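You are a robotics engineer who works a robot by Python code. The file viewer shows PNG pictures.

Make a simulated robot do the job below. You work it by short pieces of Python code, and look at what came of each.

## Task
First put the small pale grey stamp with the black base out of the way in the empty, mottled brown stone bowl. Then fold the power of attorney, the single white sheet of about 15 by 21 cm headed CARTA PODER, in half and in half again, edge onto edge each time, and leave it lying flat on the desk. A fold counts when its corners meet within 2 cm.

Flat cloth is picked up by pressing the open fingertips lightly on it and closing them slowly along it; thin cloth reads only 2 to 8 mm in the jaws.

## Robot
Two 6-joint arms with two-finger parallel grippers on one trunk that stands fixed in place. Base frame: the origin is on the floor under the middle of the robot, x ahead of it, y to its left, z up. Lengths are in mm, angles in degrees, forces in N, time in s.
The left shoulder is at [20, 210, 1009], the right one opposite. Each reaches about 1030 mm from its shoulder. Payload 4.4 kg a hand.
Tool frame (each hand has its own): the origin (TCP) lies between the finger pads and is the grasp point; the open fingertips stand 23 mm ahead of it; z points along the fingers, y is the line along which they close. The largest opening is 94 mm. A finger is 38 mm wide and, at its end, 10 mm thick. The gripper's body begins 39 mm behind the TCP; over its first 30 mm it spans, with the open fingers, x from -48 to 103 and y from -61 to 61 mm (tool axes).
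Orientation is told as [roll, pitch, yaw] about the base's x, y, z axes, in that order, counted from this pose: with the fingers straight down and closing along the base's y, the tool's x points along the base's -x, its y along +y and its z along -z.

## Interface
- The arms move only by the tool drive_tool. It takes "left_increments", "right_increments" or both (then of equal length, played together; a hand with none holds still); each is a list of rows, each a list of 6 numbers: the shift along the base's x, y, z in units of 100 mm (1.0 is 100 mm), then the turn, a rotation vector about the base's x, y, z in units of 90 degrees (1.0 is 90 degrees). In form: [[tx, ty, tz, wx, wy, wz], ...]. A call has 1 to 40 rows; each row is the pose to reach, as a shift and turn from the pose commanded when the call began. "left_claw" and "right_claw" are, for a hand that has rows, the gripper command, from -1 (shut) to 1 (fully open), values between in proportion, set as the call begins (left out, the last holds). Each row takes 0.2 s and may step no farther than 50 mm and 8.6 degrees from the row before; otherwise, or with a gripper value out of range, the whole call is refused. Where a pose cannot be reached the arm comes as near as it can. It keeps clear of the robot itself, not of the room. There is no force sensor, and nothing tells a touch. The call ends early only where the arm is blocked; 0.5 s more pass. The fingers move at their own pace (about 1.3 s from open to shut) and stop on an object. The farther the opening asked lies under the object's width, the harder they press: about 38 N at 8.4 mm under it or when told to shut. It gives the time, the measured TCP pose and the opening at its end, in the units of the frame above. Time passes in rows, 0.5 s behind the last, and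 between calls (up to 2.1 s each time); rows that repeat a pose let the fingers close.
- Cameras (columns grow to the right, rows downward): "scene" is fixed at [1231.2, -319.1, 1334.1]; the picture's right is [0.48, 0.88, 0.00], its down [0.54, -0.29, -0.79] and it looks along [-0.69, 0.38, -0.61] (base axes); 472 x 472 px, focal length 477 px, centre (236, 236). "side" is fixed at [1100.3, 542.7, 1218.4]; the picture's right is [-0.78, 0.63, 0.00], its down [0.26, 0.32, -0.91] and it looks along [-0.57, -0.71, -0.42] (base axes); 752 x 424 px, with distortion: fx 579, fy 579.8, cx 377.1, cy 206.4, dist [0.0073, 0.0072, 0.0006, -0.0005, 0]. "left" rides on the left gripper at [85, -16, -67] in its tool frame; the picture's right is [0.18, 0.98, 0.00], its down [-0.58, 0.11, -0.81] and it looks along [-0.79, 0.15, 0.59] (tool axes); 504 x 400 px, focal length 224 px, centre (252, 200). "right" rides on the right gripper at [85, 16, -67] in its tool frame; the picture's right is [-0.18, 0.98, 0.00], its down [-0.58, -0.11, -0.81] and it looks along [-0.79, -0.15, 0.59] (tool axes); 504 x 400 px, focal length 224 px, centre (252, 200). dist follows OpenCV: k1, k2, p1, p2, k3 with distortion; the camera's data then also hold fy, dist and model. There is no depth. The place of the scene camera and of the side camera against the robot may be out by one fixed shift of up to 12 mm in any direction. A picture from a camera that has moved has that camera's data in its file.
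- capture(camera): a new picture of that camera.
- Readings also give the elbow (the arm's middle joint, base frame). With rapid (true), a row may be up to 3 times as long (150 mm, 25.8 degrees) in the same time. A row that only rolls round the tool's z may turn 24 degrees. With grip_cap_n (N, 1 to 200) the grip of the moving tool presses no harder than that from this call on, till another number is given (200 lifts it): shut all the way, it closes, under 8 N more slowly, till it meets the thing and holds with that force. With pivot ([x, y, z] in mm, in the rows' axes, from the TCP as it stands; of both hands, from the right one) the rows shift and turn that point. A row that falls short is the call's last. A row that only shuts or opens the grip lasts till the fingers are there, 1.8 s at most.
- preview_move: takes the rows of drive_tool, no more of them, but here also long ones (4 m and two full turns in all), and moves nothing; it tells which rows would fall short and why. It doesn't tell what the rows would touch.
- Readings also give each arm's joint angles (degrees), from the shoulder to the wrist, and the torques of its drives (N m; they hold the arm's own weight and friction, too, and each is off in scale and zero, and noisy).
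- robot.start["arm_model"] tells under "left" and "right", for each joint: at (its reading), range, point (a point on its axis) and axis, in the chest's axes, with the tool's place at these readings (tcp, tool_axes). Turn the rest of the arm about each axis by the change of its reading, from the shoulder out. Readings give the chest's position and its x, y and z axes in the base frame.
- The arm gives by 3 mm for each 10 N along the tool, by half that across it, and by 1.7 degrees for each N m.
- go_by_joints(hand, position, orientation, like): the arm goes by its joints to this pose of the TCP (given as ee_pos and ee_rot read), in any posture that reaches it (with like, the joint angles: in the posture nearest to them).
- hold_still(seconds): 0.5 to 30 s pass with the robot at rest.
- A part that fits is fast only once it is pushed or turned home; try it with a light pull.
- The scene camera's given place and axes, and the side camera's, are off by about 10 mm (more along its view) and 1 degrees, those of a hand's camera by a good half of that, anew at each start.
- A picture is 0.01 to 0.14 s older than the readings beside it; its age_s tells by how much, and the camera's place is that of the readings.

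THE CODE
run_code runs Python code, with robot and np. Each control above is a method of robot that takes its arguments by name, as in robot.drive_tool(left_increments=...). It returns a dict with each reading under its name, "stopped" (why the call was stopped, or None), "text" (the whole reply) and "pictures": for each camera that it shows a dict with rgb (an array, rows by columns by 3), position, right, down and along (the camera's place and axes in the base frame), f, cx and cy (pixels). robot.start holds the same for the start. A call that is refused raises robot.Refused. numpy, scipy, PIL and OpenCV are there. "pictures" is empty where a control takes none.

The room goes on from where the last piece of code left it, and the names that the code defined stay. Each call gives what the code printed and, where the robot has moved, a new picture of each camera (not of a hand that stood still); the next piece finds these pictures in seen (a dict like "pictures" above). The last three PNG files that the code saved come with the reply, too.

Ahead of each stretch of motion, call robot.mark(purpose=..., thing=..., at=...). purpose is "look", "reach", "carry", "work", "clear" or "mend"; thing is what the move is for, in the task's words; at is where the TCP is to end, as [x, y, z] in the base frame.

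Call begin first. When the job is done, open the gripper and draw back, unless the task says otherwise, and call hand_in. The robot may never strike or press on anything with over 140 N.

Request:
begin()

```text
The code runs in /workdir/runs/start0.
time_s: 0.0
left_ee_pos: [506.4, 256.0, 1012.2]
left_ee_rot: [-0.1, 0.0, 0.0]
left_grip_width: 94.5
left_joint angles: [-9.6, 19.2, 0.0, 122.0, -28.0, 45.8, 30.5]
left_joint torques: [-8.7, -18.34, 0.25, -7.9, -0.81, -0.17, 0.1]
left_elbow: [208.5, 326.9, 1425.4]
right_ee_pos: [503.4, -246.9, 1070.9]
right_ee_rot: [0.1, -0.1, 0.0]
right_grip_width: 94.1
right_joint angles: [-13.1, 15.4, 0.0, 117.7, -24.3, 54.2, 28.8]
right_joint torques: [-6.63, -13.95, -0.45, -6.34, -1.18, 0.08, 0.0]
right_elbow: [181.6, -324.5, 1437.6]
chest position: [0.5, -0.7, 1008.5]
chest axes: [[1.0, 0.0, 0.0], [0.0, 1.0, 0.0], [0.0, 0.0, 1.0]]
at 0 s; pictures: scene, right, left, side
```

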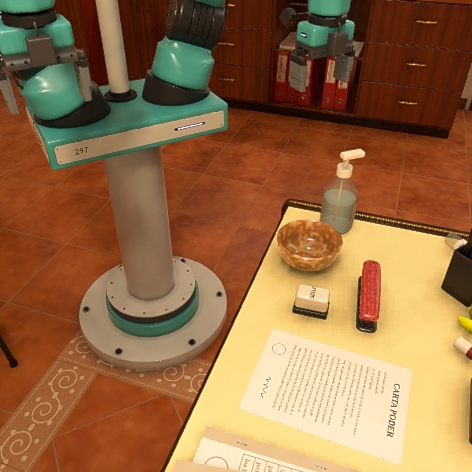

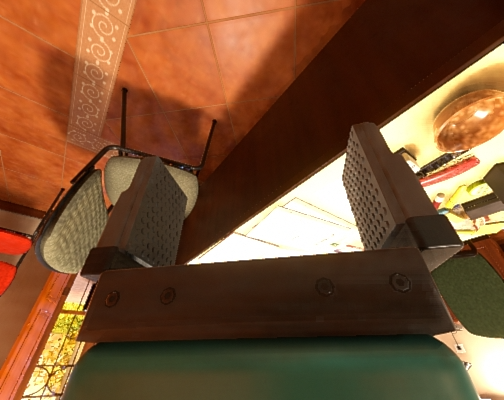

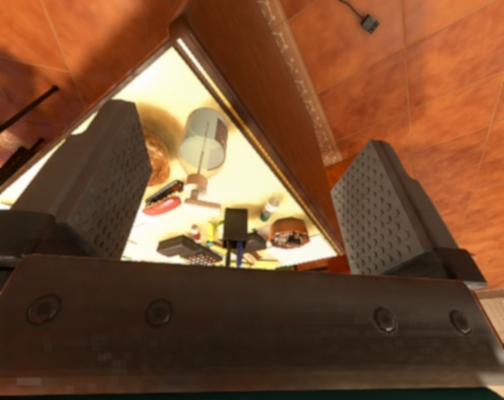

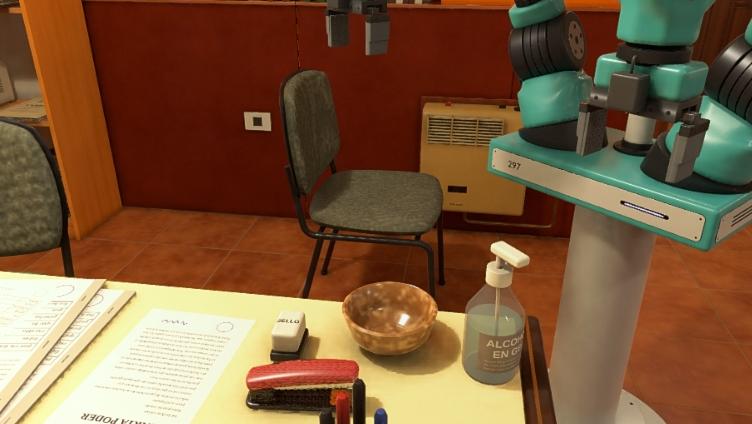

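```python
import json
from PIL import Image
s=robot.start
print(s.keys())
for k,v in s['pictures'].items():
    print(k,{a:(b if a!='rgb' else b.shape) for a,b in v.items()})
print(json.dumps(s['arm_model'],default=str))
print(s['text'])
for k in ['scene','side']:
    im=Image.fromarray(s['pictures'][k]['rgb']); im.resize((im.width*3 if k=='scene' else im.width*2,im.height*3 if k=='scene' else im.height*2),Image.LANCZOS).save(k+'.png')
```

```text
dict_keys(['stopped', 'text', 'time_s', 'left_ee_pos', 'left_ee_rot', 'left_grip_width', 'left_joint angles', 'left_joint torques', 'left_elbow', 'right_ee_pos', 'right_ee_rot', 'right_grip_width', 'right_joint angles', 'right_joint torques', 'right_elbow', 'chest position', 'chest axes', 'pictures', 'arm_model'])
scene {'position': array([1231.2, -319.1, 1334.1]), 'right': array([0.4787, 0.878 , 0.    ]), 'down': array([ 0.5389, -0.2938, -0.7894]), 'along': array([-0.6931,  0.3779, -0.6138]), 'f': 477.0, 'cx': 236.0, 'cy': 236.0, 'age_s': 0.085, 'rgb': (472, 472, 3)}
right {'position': array([ 419.3, -230.5, 1137.3]), 'right': array([ 1.825e-01,  9.832e-01, -3.000e-04]), 'down': array([ 0.5816, -0.1077,  0.8063]), 'along': array([ 0.7927, -0.1474, -0.5915]), 'f': 224.4, 'cx': 252.0, 'cy': 200.0, 'age_s': 0.028, 'rgb': (400, 504, 3)}
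left {'position': array([ 421.6,  239.3, 1080.3]), 'right': array([-0.1843,  0.9829, -0.002 ]), 'down': array([0.5819, 0.1108, 0.8057]), 'along': array([ 0.7921,  0.1473, -0.5923]), 'f': 224.4, 'cx': 252.0, 'cy': 200.0, 'age_s': 0.025, 'rgb': (400, 504, 3)}
side {'position': array([1100.3,  542.7, 1218.4]), 'right': array([-0.7785,  0.6277,  0.    ]), 'down': array([ 0.2609,  0.3236, -0.9095]), 'along': array([-0.5709, -0.708 , -0.4157]), 'f': 579.0, 'cx': 377.1, 'cy': 206.4, 'fy': 579.8, 'dist': array([ 0.0073,  0.0072,  0.0006, -0.0005,  0.    ]), 'model': 'radial', 'age_s': 0.071, 'rgb': (424, 752, 3)}
{"left": {"at": [-9.59, 19.23, 0.0, 121.98, -28.0, 45.79, 30.49], "range": [[-129.0, 129.0], [-84.0, 118.0], [0.0, 0.0], [2.0, 147.0], [-164.0, 164.0], [-115.0, 115.0], [-172.0, 172.0]], "point": [[20.0, 148.4, -167.7], [20.0, 209.6, 0.0], [65.6, 247.8, 127.1], [210.0, 326.2, 413.1], [314.8, 286.7, 356.5], [506.2, 255.6, 181.0], [506.3, 255.5, 111.0]], "axis": [[0.0, 0.3429, 0.9394], [0.1666, 0.9262, -0.3381], [0.0, 0.0, 0.0], [0.1666, 0.9262, -0.3381], [-0.6178, 0.3653, 0.6964], [0.5078, 0.8614, -0.0014], [-0.0004, 0.0018, 1.0]], "slides": [false, false, false, false, false, false, false], "tcp": [506.3, 255.3, 4.0], "tool_axes": [[-1.0, 0.0005, -0.0004], [0.0005, 1.0, -0.0018], [0.0004, -0.0018, -1.0]]}, "right": {"at": [-13.13, 15.41, 0.0, 117.74, -24.32, 54.16, 28.77], "range": [[-129.0, 129.0], [-84.0, 118.0], [0.0, 0.0], [2.0, 147.0], [-164.0, 164.0], [-115.0, 115.0], [-172.0, 172.0]], "point": [[20.0, -148.4, -167.7], [20.0, -209.6, 0.0], [56.3, -248.0, 129.9], [179.5, -325.5, 426.0], [291.1, -283.5, 386.9], [504.0, -247.1, 239.4], [504.0, -247.1, 169.4]], "axis": [[0.0, 0.3429, -0.9394], [-0.2272, 0.9148, 0.3339], [0.0, 0.0, 0.0], [-0.2272, 0.9148, 0.3339], [0.7105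, 0.3902, -0.5856], [-0.4814, 0.8765, 0.0001], [0.0, 0.0001, -1.0]], "slides": [false, false, false, false, false, false, false], "tcp": [504.0, -247.1, 62.4], "tool_axes": [[-1.0, 0.0, 0.0], [0.0, 1.0, 0.0001], [0.0, 0.0001, -1.0]]}}
time_s: 0.0
left_ee_pos: [506.4, 256.0, 1012.2]
left_ee_rot: [-0.1, 0.0, 0.0]
left_grip_width: 94.5
left_joint angles: [-9.6, 19.2, 0.0, 122.0, -28.0, 45.8, 30.5]
left_joint torques: [-8.7, -18.34, 0.25, -7.9, -0.81, -0.17, 0.1]
left_elbow: [208.5, 326.9, 1425.4]
right_ee_pos: [503.4, -246.9, 1070.9]
right_ee_rot: [0.1, -0.1, 0.0]
right_grip_width: 94.1
right_joint angles: [-13.1, 15.4, 0.0, 117.7, -24.3, 54.2, 28.8]
right_joint torques: [-6.63, -13.95, -0.45, -6.34, -1.18, 0.08, 0.0]
right_elbow: [181.6, -324.5, 1437.6]
chest position: [0.5, -0.7, 1008.5]
chest axes: [[1.0, 0.0, 0.0], [0.0, 1.0, 0.0], [0.0, 0.0, 1.0]]
at 0 s; pictures: scene.png, side.png
```

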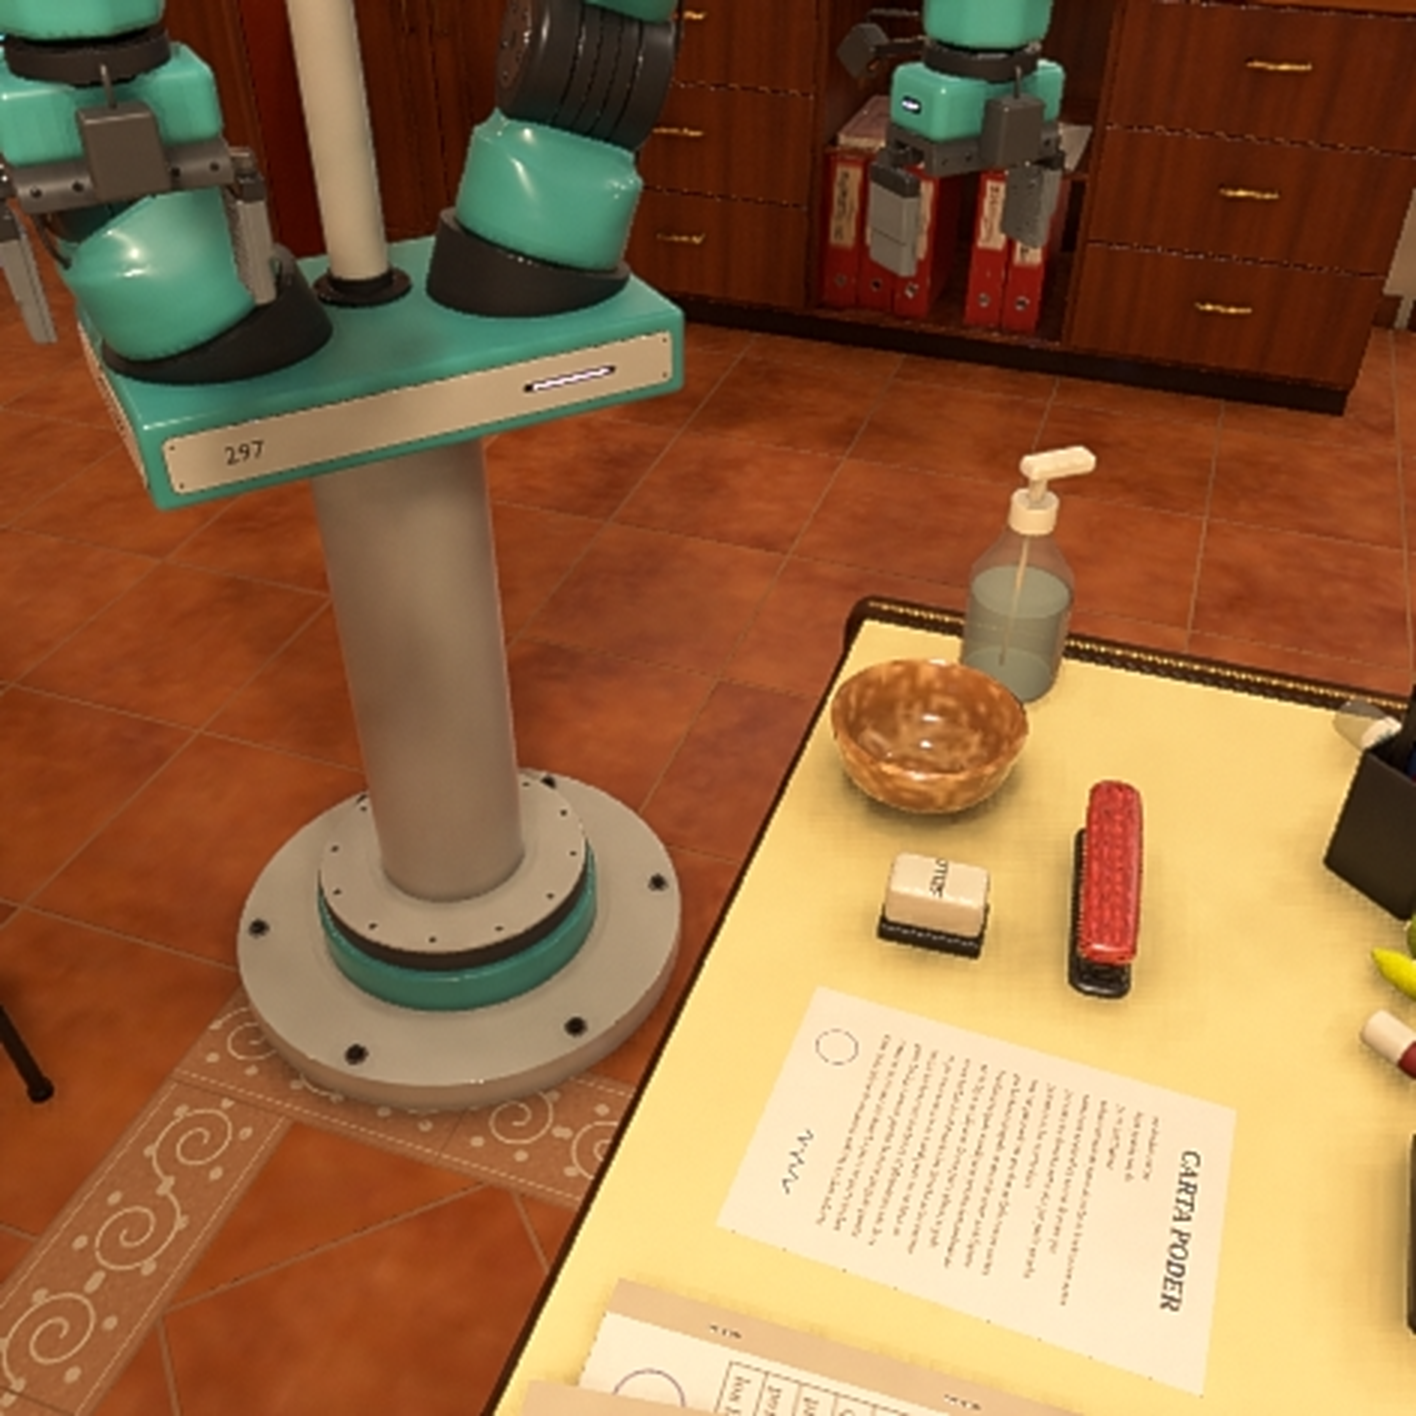

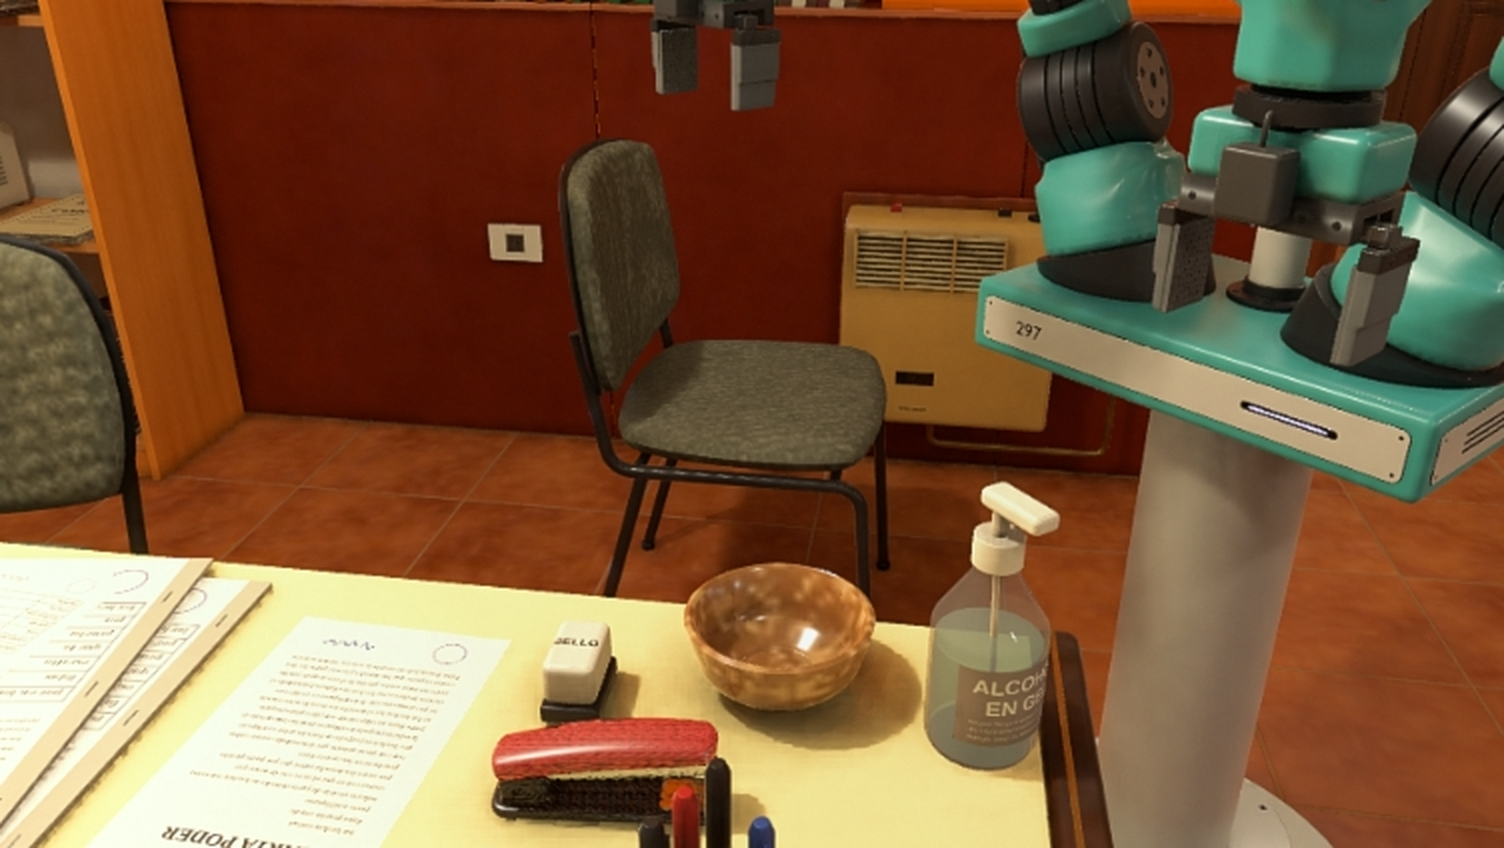

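```python
import cv2
from scipy.spatial.transform import Rotation as Rot
np.set_printoptions(precision=1,suppress=True,linewidth=160)
def ray(c,u,v):
    x=(u-c['cx'])/c['f']; y=(v-c['cy'])/c.get('fy',c['f'])
    if 'dist' in c:
        p=cv2.undistortPoints(np.array([[[x,y]]],float),np.eye(3),np.array(c['dist']))[0,0]; x,y=p
    d=np.array(c['right'])*x+np.array(c['down'])*y+np.array(c['along'])
    return np.array(c['position'],float),d/np.linalg.norm(d)
def onz(c,u,v,z):
    o,d=ray(c,u,v); return o+d*(z-o[2])/d[2]
def tri(*rs):
    A=np.zeros((3,3));b=np.zeros(3)
    for o,d in rs:
        M=np.eye(3)-np.outer(d,d);A+=M;b+=M@o
    p=np.linalg.solve(A,b)
    return p,[round(float(np.linalg.norm(np.cross(p-o,d))),1) for o,d in rs]
def proj(c,P):
    P=np.atleast_2d(np.array(P,float))-np.array(c['position'])
    z=P@np.array(c['along']); x=P@np.array(c['right'])/z; y=P@np.array(c['down'])/z
    if 'dist' in c:
        k1,k2,p1,p2,k3=c['dist']; r2=x*x+y*y; f=1+k1*r2+k2*r2*r2
        x,y=x*f+2*p1*x*y+p2*(r2+2*x*x), y*f+p1*(r2+2*y*y)+2*p2*x*y
    return np.c_[c['cx']+c['f']*x,c['cy']+c.get('fy',c['f'])*y]
def crop(c,box,k,name,grid=False):
    im=Image.fromarray(c['rgb'] if isinstance(c,dict) else c).crop(box); im=im.resize((im.width*k,im.height*k),Image.BICUBIC); im.save(name)
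P0=s['pictures']; sc=P0['scene']; sd=P0['side']
S=lambda u,v:ray(sc,u/3,v/3)
D=lambda u,v:ray(sd,u/2,v/2)
print('A',tri(S(820,987),D(511,640)))
print('B',tri(S(717,1223),D(303,617)))
print('circle',tri(S(836,1047),D(450,654)))
print('sello',tri(S(938,877),D(577,641)))
print('bowl rim ctr',tri(S(930,716),D(780,617)))
print('pump',tri(S(1058,460),D(1020,505)))
print('lfing1',tri(S(893,270),D(1178,307)))
print('lfing2',tri(S(1028,243),D(1358,362)))
print('rf',tri(S(40,340),D(677,93)),tri(S(258,302),D(753,108)))
for z in [740,750,760,770,780]:
    C=[onz(sc,u/3,v/3,z) for u,v in [(820,987),(1237,1110),(1202,1395),(717,1223)]]
    print(z,np.array(C).tolist(),[np.linalg.norm(C[i]-C[i-1]) for i in range(4)])
crop(sc,(230,200,420,360),7,'a.png');crop(sd,(220,260,480,424),6,'b.png')
```

```text
A (array([833. , -36.6, 776.3]), [1.5, 1.5])
B (array([ 926.4, -146.9,  776.6]), [2.9, 2.9])
circle (array([868.8, -49.5, 775.1]), [2.0, 2.0])
sello (array([825.8,  37.2, 813.3]), [1.3, 1.3])
bowl rim ctr (array([724.9, 103.5, 822.9]), [2.1, 2.1])
pump (array([667.4, 223.7, 930.5]), [1.6, 1.6])
lfing1 (array([514.3, 204.6, 997.8]), [1.0, 1.0])
lfing2 (array([517.2, 309.4, 997.7]), [1.1, 1.1])
rf (array([ 514.1, -289.5, 1054.9]), [0.0, 0.0]) (array([ 514.5, -185.9, 1055.1]), [1.3, 1.3])
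740 [[805.1387543710559, -17.80727991979552, 740.0], [971.856071917173, 121.68734103903131, 740.0], [1070.1472030574964, 4.0168888934875895, 740.0], [902.9212628594787, -135.36623440876753, 740.0]] [np.float64(152.91019176898791), np.float64(217.3785022632634), np.float64(153.32149806527767), np.float64(217.6974279512798)]
750 [[812.3102952838475, -22.87869416117246, 750.0], [976.2213964093937, 114.26792779144625, 750.0], [1072.8580732299001, -1.4218737541051496, 750.0], [908.4469106820762, -138.45887479912662, 750.0]] [np.float64(150.33637941805392), np.float64(213.71954750374042), np.float64(150.74076253144028), np.float64(214.03310497616997)]
760 [[819.4818361966389, -27.950108402549404, 760.0], [980.5867209016143, 106.84851454386109, 760.0], [1075.5689434023038, -6.8606364016979455, 760.0], [913.9725585046738, -141.55151518948568, 760.0]] [np.float64(147.76256706711996), np.float64(210.06059274421736), np.float64(148.1600269976029), np.float64(210.36878200106005)]
770 [[826.6533771094305, -33.021522643926346, 770.0], [984.9520453938349, 99.42910129627597, 770.0], [1078.2798135747075, -12.299399049290798, 770.0], [919.4982063272713, -144.64415557984478, 770.0]] [np.float64(145.18875471618597), np.float64(206.40163798469428), np.float64(145.57929146376563), np.float64(206.70445902595014)]
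780 [[833.824918022222, -38.09293688530329, 780.0], [989.3173698860555, 92.00968804869092, 780.0], [1080.9906837471112, -17.738161696883537, 780.0], [925.0238541498688, -147.73679597020384, 780.0]] [np.float64(142.61494236525192), np.float64(202.74268322517128), np.float64(142.99855592992824), np.float64(203.0401360508403)]
at 0 s; pictures: a.png, b.png
```

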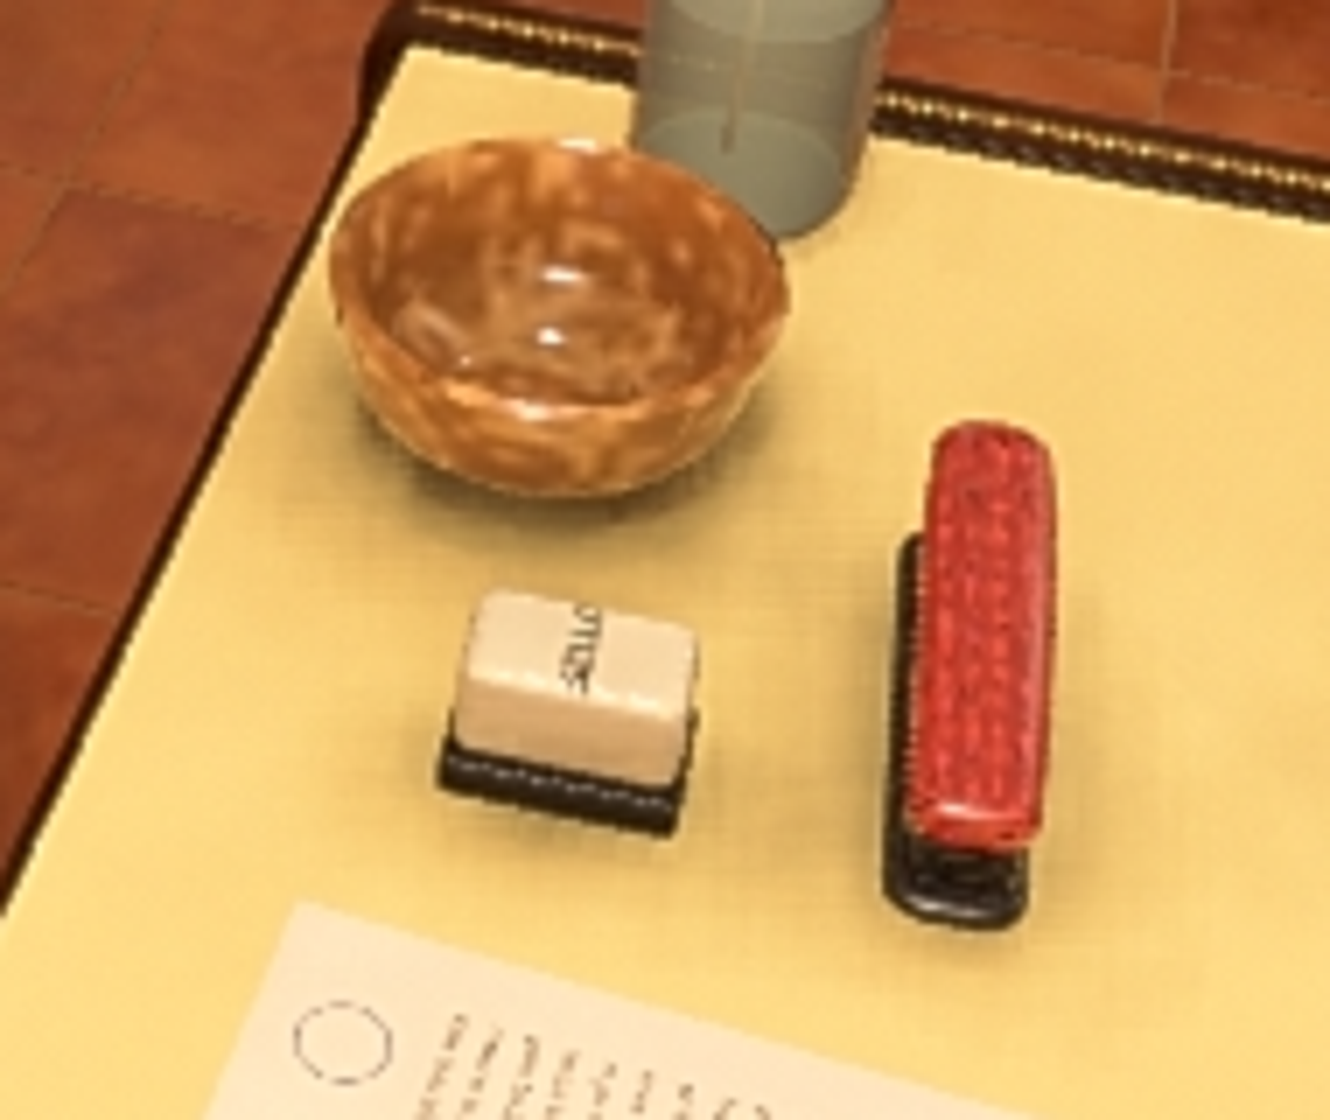

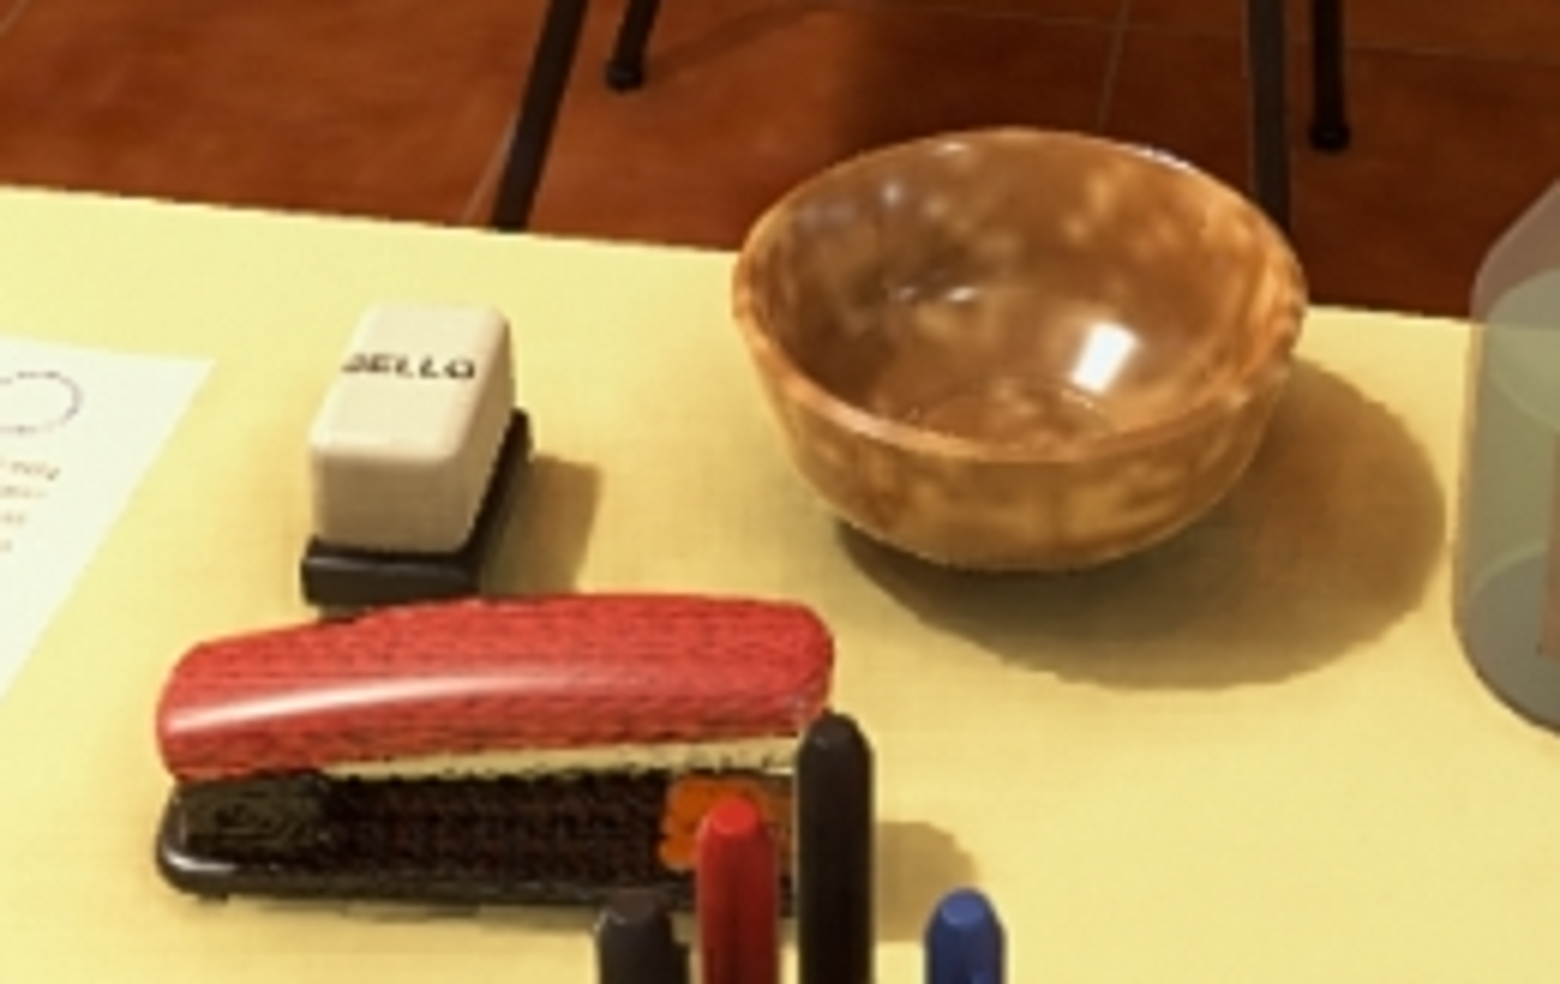

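```python
from scipy.optimize import least_squares
AM=s['arm_model']; CH=np.array([0,0,1008.5])
R0=np.diag([-1.,1,-1])
def fk(h,q,full=False):
    m=AM[h]; R=np.eye(3); t=np.zeros(3); pts=[]
    for i in range(7):
        p=np.array(m['point'][i]); pts.append(R@p+t+CH)
        a=np.array(m['axis'][i])
        if np.linalg.norm(a)<.5: continue
        Ri=Rot.from_rotvec(a/np.linalg.norm(a)*np.radians(q[i]-m['at'][i])).as_matrix()
        t=t+R@(p-Ri@p); R=R@Ri
    T=np.array(m['tool_axes']).T
    if full: return R@np.array(m['tcp'])+t+CH, R@T, np.array(pts)
    return R@np.array(m['tcp'])+t+CH, R@T
def rpy2R(r): return Rot.from_euler('xyz',r,degrees=True).as_matrix()@R0
def R2rpy(R): return Rot.from_matrix(R@R0.T).as_euler('xyz',degrees=True)
IDX=[0,1,3,4,5,6]
def ik(h,p,R,q0=None):
    m=AM[h]; q0=np.array(m['at'] if q0 is None else q0,float); rg=np.array(m['range'])[IDX]
    def f(x):
        q=np.zeros(7);q[IDX]=x; pp,RR=fk(h,q)
        return np.r_[pp-p,200*Rot.from_matrix(RR@R.T).as_rotvec()]
    r=least_squares(f,np.clip(q0[IDX],rg[:,0]+.1,rg[:,1]-.1),bounds=(rg[:,0],rg[:,1]),max_nfev=60)
    q=np.zeros(7);q[IDX]=r.x
    return q,float(np.linalg.norm(r.fun))
def topview(c,z,xr,yr,k=2,ang=0,org=(0,0)):
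    # rows: +u up, cols: +v to left
    us=np.arange(xr[1],xr[0],-1/k); vs=np.arange(yr[1],yr[0],-1/k)
    U,V=np.meshgrid(us,vs,indexing='ij'); a=np.radians(ang)
    P=np.c_[org[0]+U.ravel()*np.cos(a)-V.ravel()*np.sin(a),org[1]+U.ravel()*np.sin(a)+V.ravel()*np.cos(a),np.full(U.size,z)]
    px=proj(c,P).astype(np.float32)
    bad=((P-c['position'])@c['along'])<1; px[bad]=-10
    im=cv2.remap(c['rgb'],px[:,0].reshape(U.shape),px[:,1].reshape(U.shape),cv2.INTER_CUBIC)
    im=np.ascontiguousarray(im)
    for u in range(int(np.ceil(xr[0]/50))*50,xr[1],50):
        r=int((xr[1]-u)*k); cv2.line(im,(0,r),(12,r),(0,0,255),1); cv2.putText(im,str(u),(14,r+4),0,.45,(0,0,255),1)
        for v in range(int(np.ceil(yr[0]/50))*50,yr[1],50):
            cv2.drawMarker(im,(int((yr[1]-v)*k),r),(0,0,255),0,7,1)
    for v in range(int(np.ceil(yr[0]/50))*50,yr[1],50):
        cc=int((yr[1]-v)*k); cv2.putText(im,str(v),(cc-12,14),0,.45,(0,0,255),1)
    return im
e1=onz(sc,860/3,622/3,765); e2=onz(sc,497/3,1414/3,765); print(e1,e2,np.degrees(np.arctan2(*(e1-e2)[[1,0]]))-90)
e3=onz(sd,100/2,549/2,765); e4=onz(sd,920/2,626/2,765); print(e3,e4,np.degrees(np.arctan2(*(e4-e3)[[1,0]]))-90)
Image.fromarray(topview(sc,765,(-80,400),(-300,400),2,40,(785,-68))).save('a.png')
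Image.fromarray(topview(sd,772,(-80,400),(-300,400),2,40,(785,-68))).save('b.png')
crop(sc,(230,320,420,472),7,'c.png')
```

```text
[553.3 172.1 765. ] [ 948.8 -260.4  765. ] 42.44428701735447
[1011.3 -346.3  765. ] [606.8 108.1 765. ] 41.681882388535996
at 0 s; pictures: a.png, b.png, c.png
```

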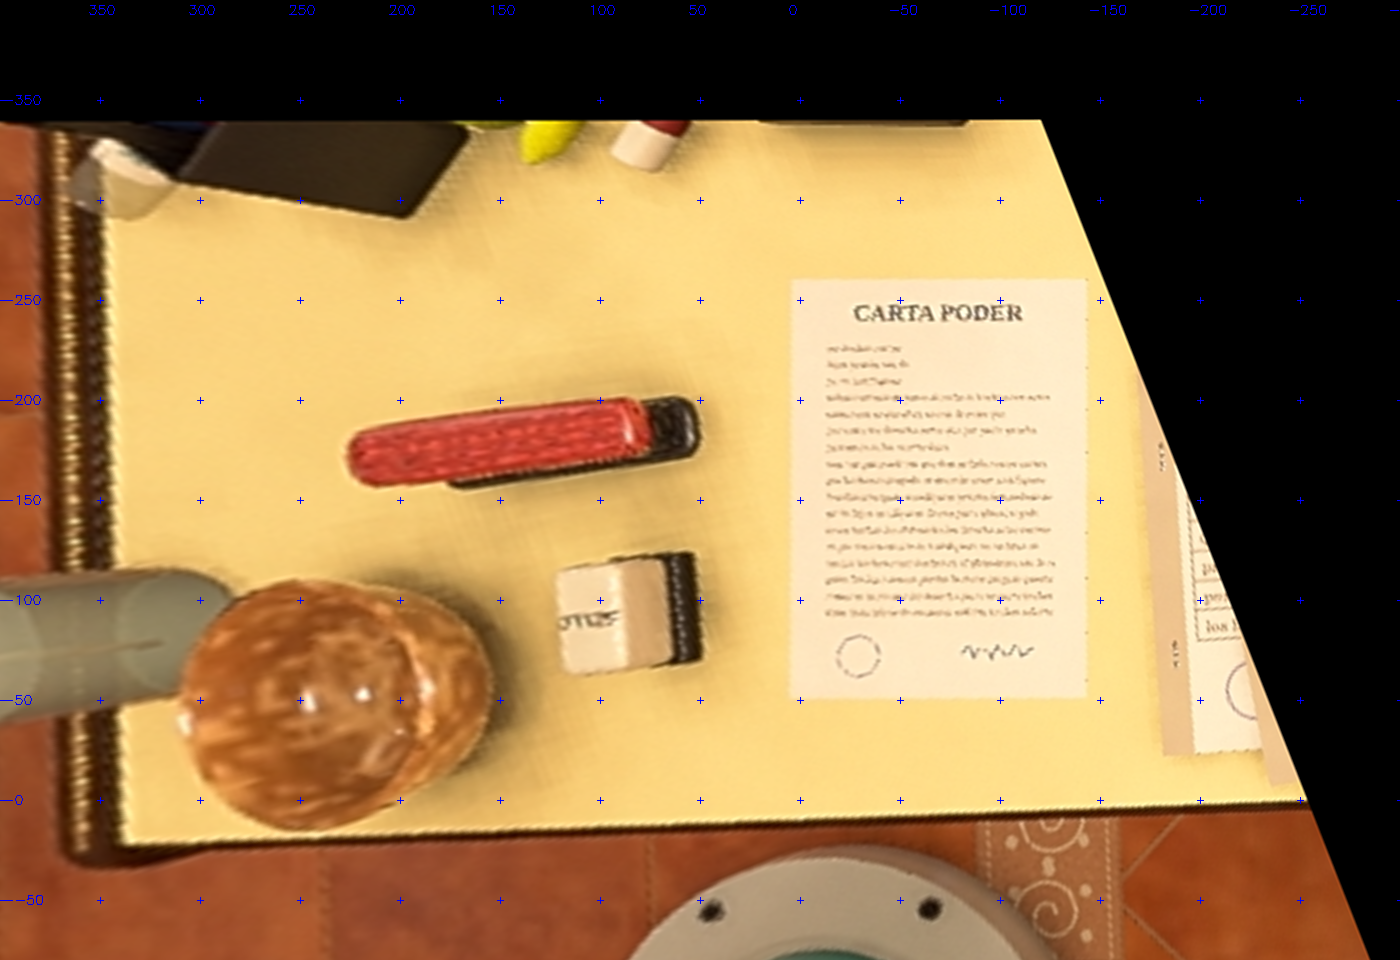

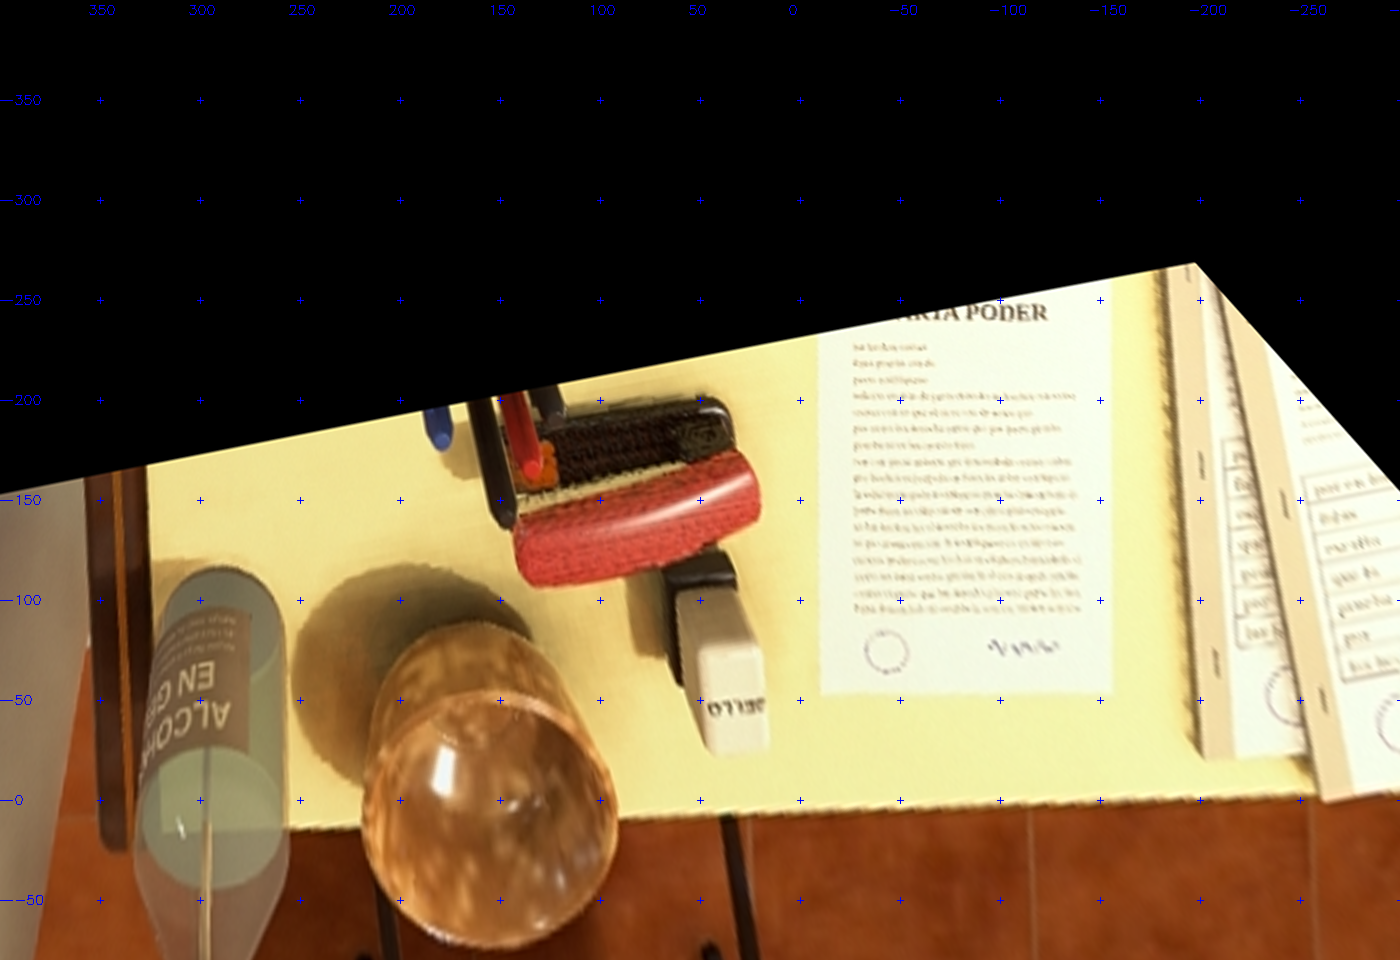

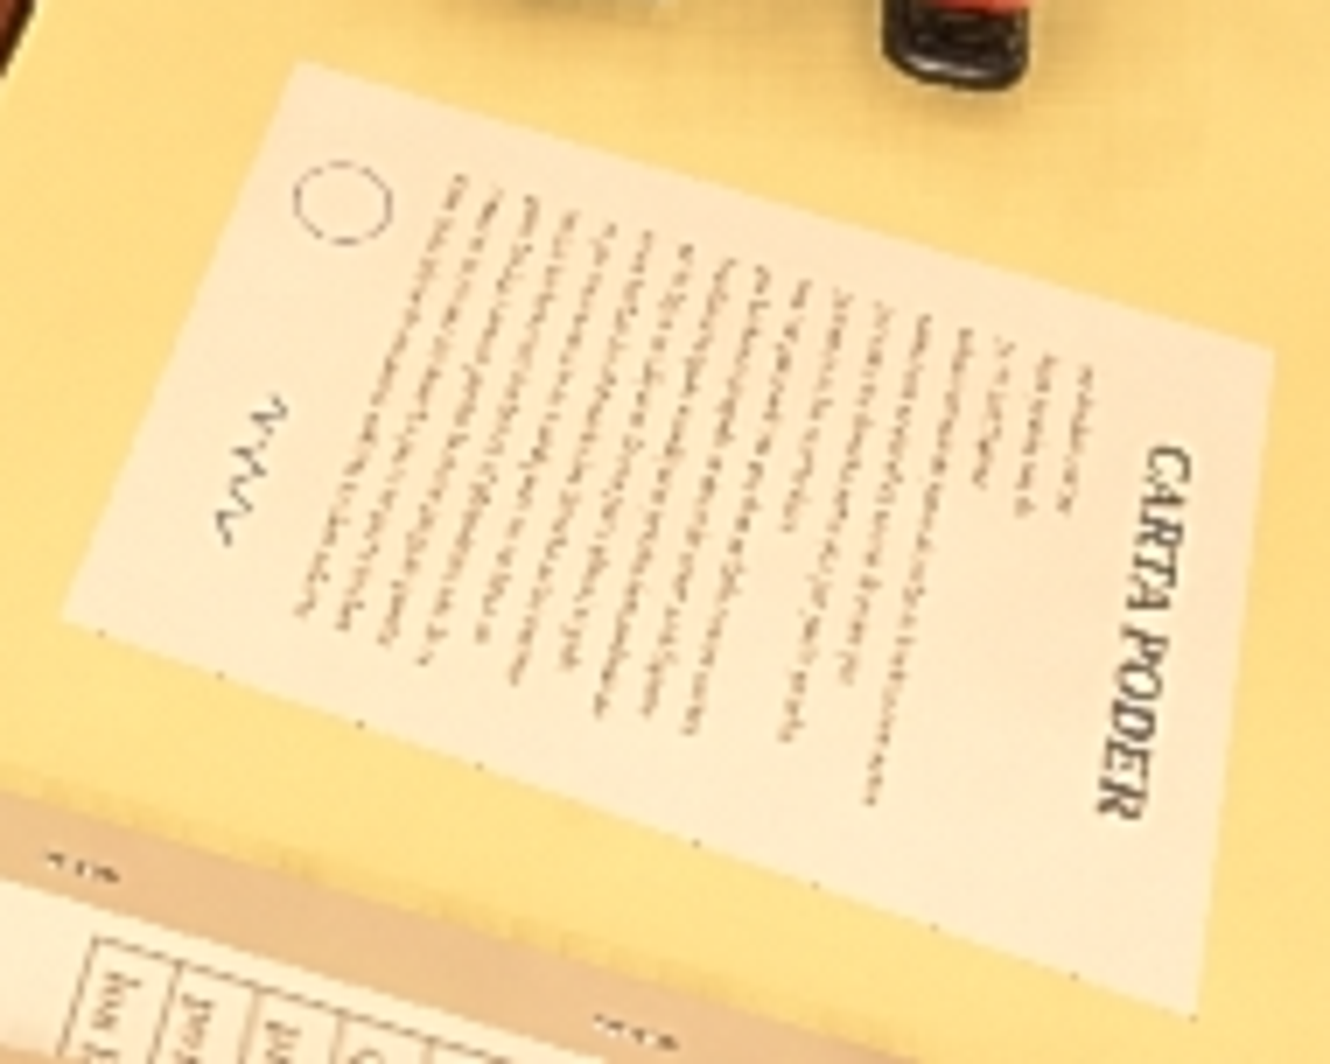

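```python
from scipy.interpolate import PchipInterpolator, CubicSpline
from scipy.spatial.transform import Slerp, RotationSpline
CMD={h:(np.array(s[h+'_ee_pos'],float),rpy2R(s[h+'_ee_rot'])) for h in ['left','right']}
LOG=[]; last=s
def dense(start,wps,n=400,smooth=True):
    ps=[start[0]]+[np.array(w[0],float) for w in wps]; Rs=[start[1]]+[w[1] for w in wps]
    d=[0]
    for i in range(1,len(ps)):
        a=np.degrees(Rot.from_matrix(Rs[i]@Rs[i-1].T).magnitude())
        d.append(d[-1]+max(np.linalg.norm(ps[i]-ps[i-1]),a*5.5,1e-3))
    d=np.array(d); t=np.linspace(0,d[-1],n)
    if smooth and len(ps)>2: P=PchipInterpolator(d,np.array(ps))(t)
    else: P=np.array([np.interp(t,d,np.array(ps)[:,k]) for k in range(3)]).T
    return P,Slerp(d,Rot.from_matrix(Rs))(t)
def plen(P,R,step,astep):
    c=np.maximum(np.linalg.norm(np.diff(P,axis=0),axis=1)/step,np.degrees((R[1:]*R[:-1].inv()).magnitude())/astep)
    return np.r_[0,np.cumsum(c+1e-9)]
def sample(start,wps,step=40,astep=7.5,n=None,smooth=True):
    P,R=dense(start,wps,2000,smooth); L=plen(P,R,step,astep)
    if n is None: n=int(np.ceil(L[-1]))+2
    w=np.ones(n)
    if n>=4: w[0]=w[-1]=.35; w[1]=w[-2]=.75
    if n==3: w[0]=w[-1]=.6
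    f=np.cumsum(w)/w.sum()*L[-1]; idx=np.clip(np.searchsorted(L,f-1e-9),0,len(L)-1); idx[-1]=len(L)-1
    return [(P[i],R[i].as_matrix()) for i in idx]
def rows(h,poses):
    p0,Rr=CMD[h]
    return [list(map(float,np.r_[(p-p0)/100,Rot.from_matrix(R@Rr.T).as_rotvec()/(np.pi/2)])) for p,R in poses]
def plan(left=None,right=None,step=40,astep=7.5,smooth=True,n=None):
    W={h:w for h,w in [('left',left),('right',right)] if w is not None}
    if n is None: n=max(len(sample(CMD[h],w,step,astep,None,smooth)) for h,w in W.items())
    return {h:sample(CMD[h],w,step,astep,n,smooth) for h,w in W.items()}
def prev(PL):
    r=robot.preview_move(**{h+'_increments':rows(h,p) for h,p in PL.items()}); print(r['text']); return r
def report(r):
    for h in ['left','right']:
        p=np.array(r[h+'_ee_pos']); R=rpy2R(r[h+'_ee_rot'])
        print(h,p,'rot',np.array(r[h+'_ee_rot']),'err',p-CMD[h][0],np.degrees(Rot.from_matrix(R@CMD[h][1].T).as_rotvec()),'w',r[h+'_grip_width'],'\n   q',r[h+'_joint angles'],'tau',r[h+'_joint torques'])
    print('stopped',r['stopped'],'t',r['time_s'])
def run(PL,quiet=False,**kw):
    global last
    r=robot.drive_tool(**{h+'_increments':rows(h,p) for h,p in PL.items()},**kw)
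    for h,p in PL.items(): CMD[h]=p[-1]
    last=r; LOG.append(r)
    if not quiet or r['stopped']: report(r)
    if r['stopped']: print(r['text'])
    return r
def claw(w): return float(np.clip(w/94*2-1,-1,1))
Rs=rpy2R([0,0,44])
PL=plan(left=[([680,110,1000],rpy2R([0,0,26])),([806,26,890],Rs)])
print(len(PL['left'])); prev(PL)
print(ik('left',np.array([816,33,800]),Rs))
```

```text
13
every row is in reach
(array([-15.7,  77.1,   0. ,  47.4, -21.8,  62.9,  70.9]), 1.759747134095807e-13)
at 0 s; pictures: scene, side
```

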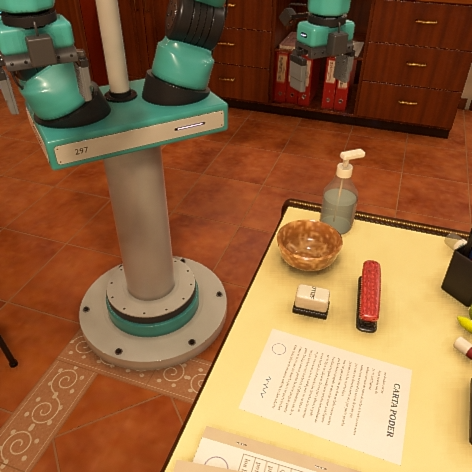

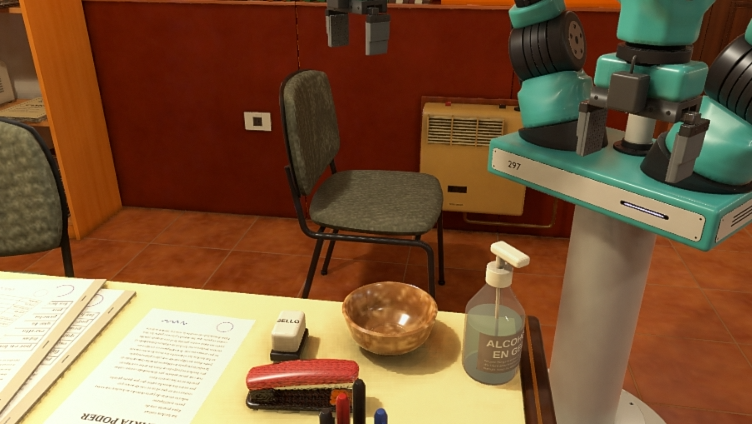

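```python
robot.mark(purpose='reach',thing='small pale grey stamp',at=[816,33,800])
r1=run(PL,left_claw=claw(64))
for k in ['left','scene','side']:
    c=r1['pictures'][k]; crop(c,(0,0,c['rgb'].shape[1],c['rgb'].shape[0]),3 if k!='side' else 2,k+'.png')
```

```text
left [806.   24.8 889.9] rot [ 0.1  0.3 43.9] err [ 0.  -1.2 -0.1] [-0.1  0.3 -0.1] w 63.8 
   q [-18.5, 70.0, 0.0, 50.1, -20.3, 68.0, 71.4] tau [-15.83, -38.68, -0.11, -9.62, -1.32, -0.3, 0.19]
right [ 503.4 -246.9 1070.9] rot [ 0.1 -0.1  0. ] err [0. 0. 0.] [0. 0. 0.] w 94.1 
   q [-13.1, 15.4, 0.0, 117.7, -24.3, 54.2, 28.8] tau [-6.4, -14.19, -0.29, -6.53, -1.09, 0.15, 0.0]
stopped None t 3.1
Traceback (most recent call last):
  File "code5", line 5, in <module>
    c=r1['pictures'][k]; crop(c,(0,0,c['rgb'].shape[1],c['rgb'].shape[0]),3 if k!='side' else 2,k+'.png')
      ~~~~~~~~~~~~~~^^^
KeyError: 'left'
at 3 s; pictures: scene, left, side
```

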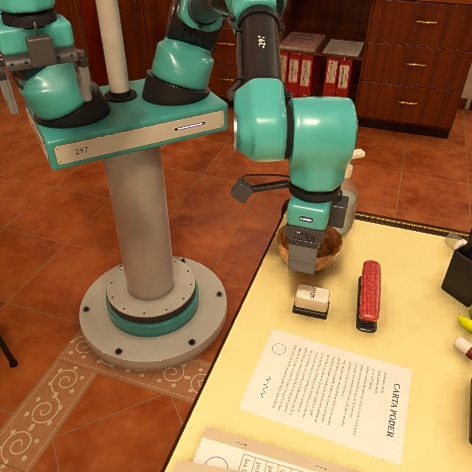

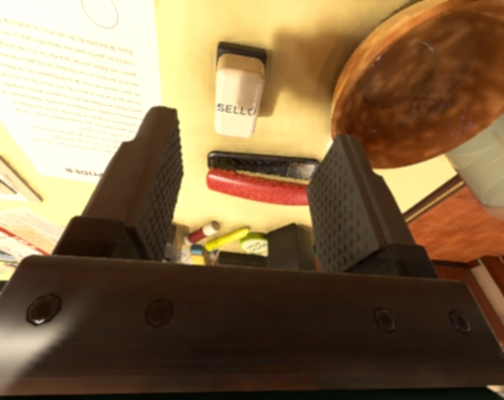

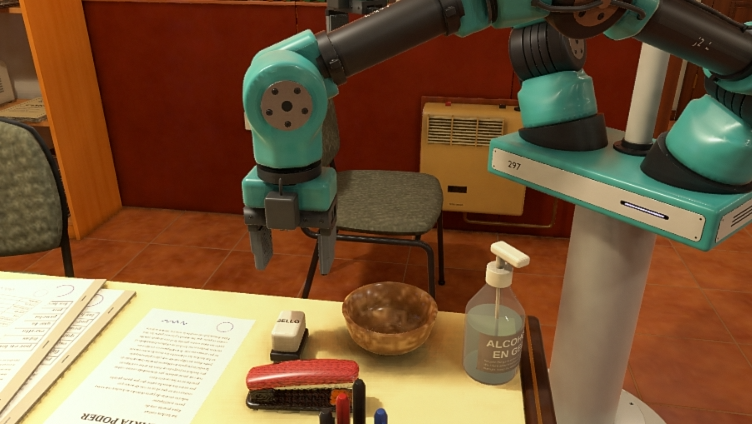

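```python
P1=dict(seen); print(r1['pictures'].keys(),P1.keys())
crop(P1['left'],(0,0,504,280),3,'a.png'); crop(P1['scene'],(220,150,380,330),8,'b.png'); crop(P1['side'],(210,150,400,370),6,'c.png')
print({a:b for a,b in P1['left'].items() if a!='rgb'})
```

```text
dict_keys([]) dict_keys(['scene', 'right', 'left', 'side'])
{'position': array([754.6, -46.4, 957.2]), 'right': array([-0.8,  0.6,  0. ]), 'down': array([0.3, 0.5, 0.8]), 'along': array([ 0.5,  0.7, -0.6]), 'f': 224.4, 'cx': 252.0, 'cy': 200.0, 'age_s': 0.037}
at 3 s; pictures: a.png, b.png, c.png
```

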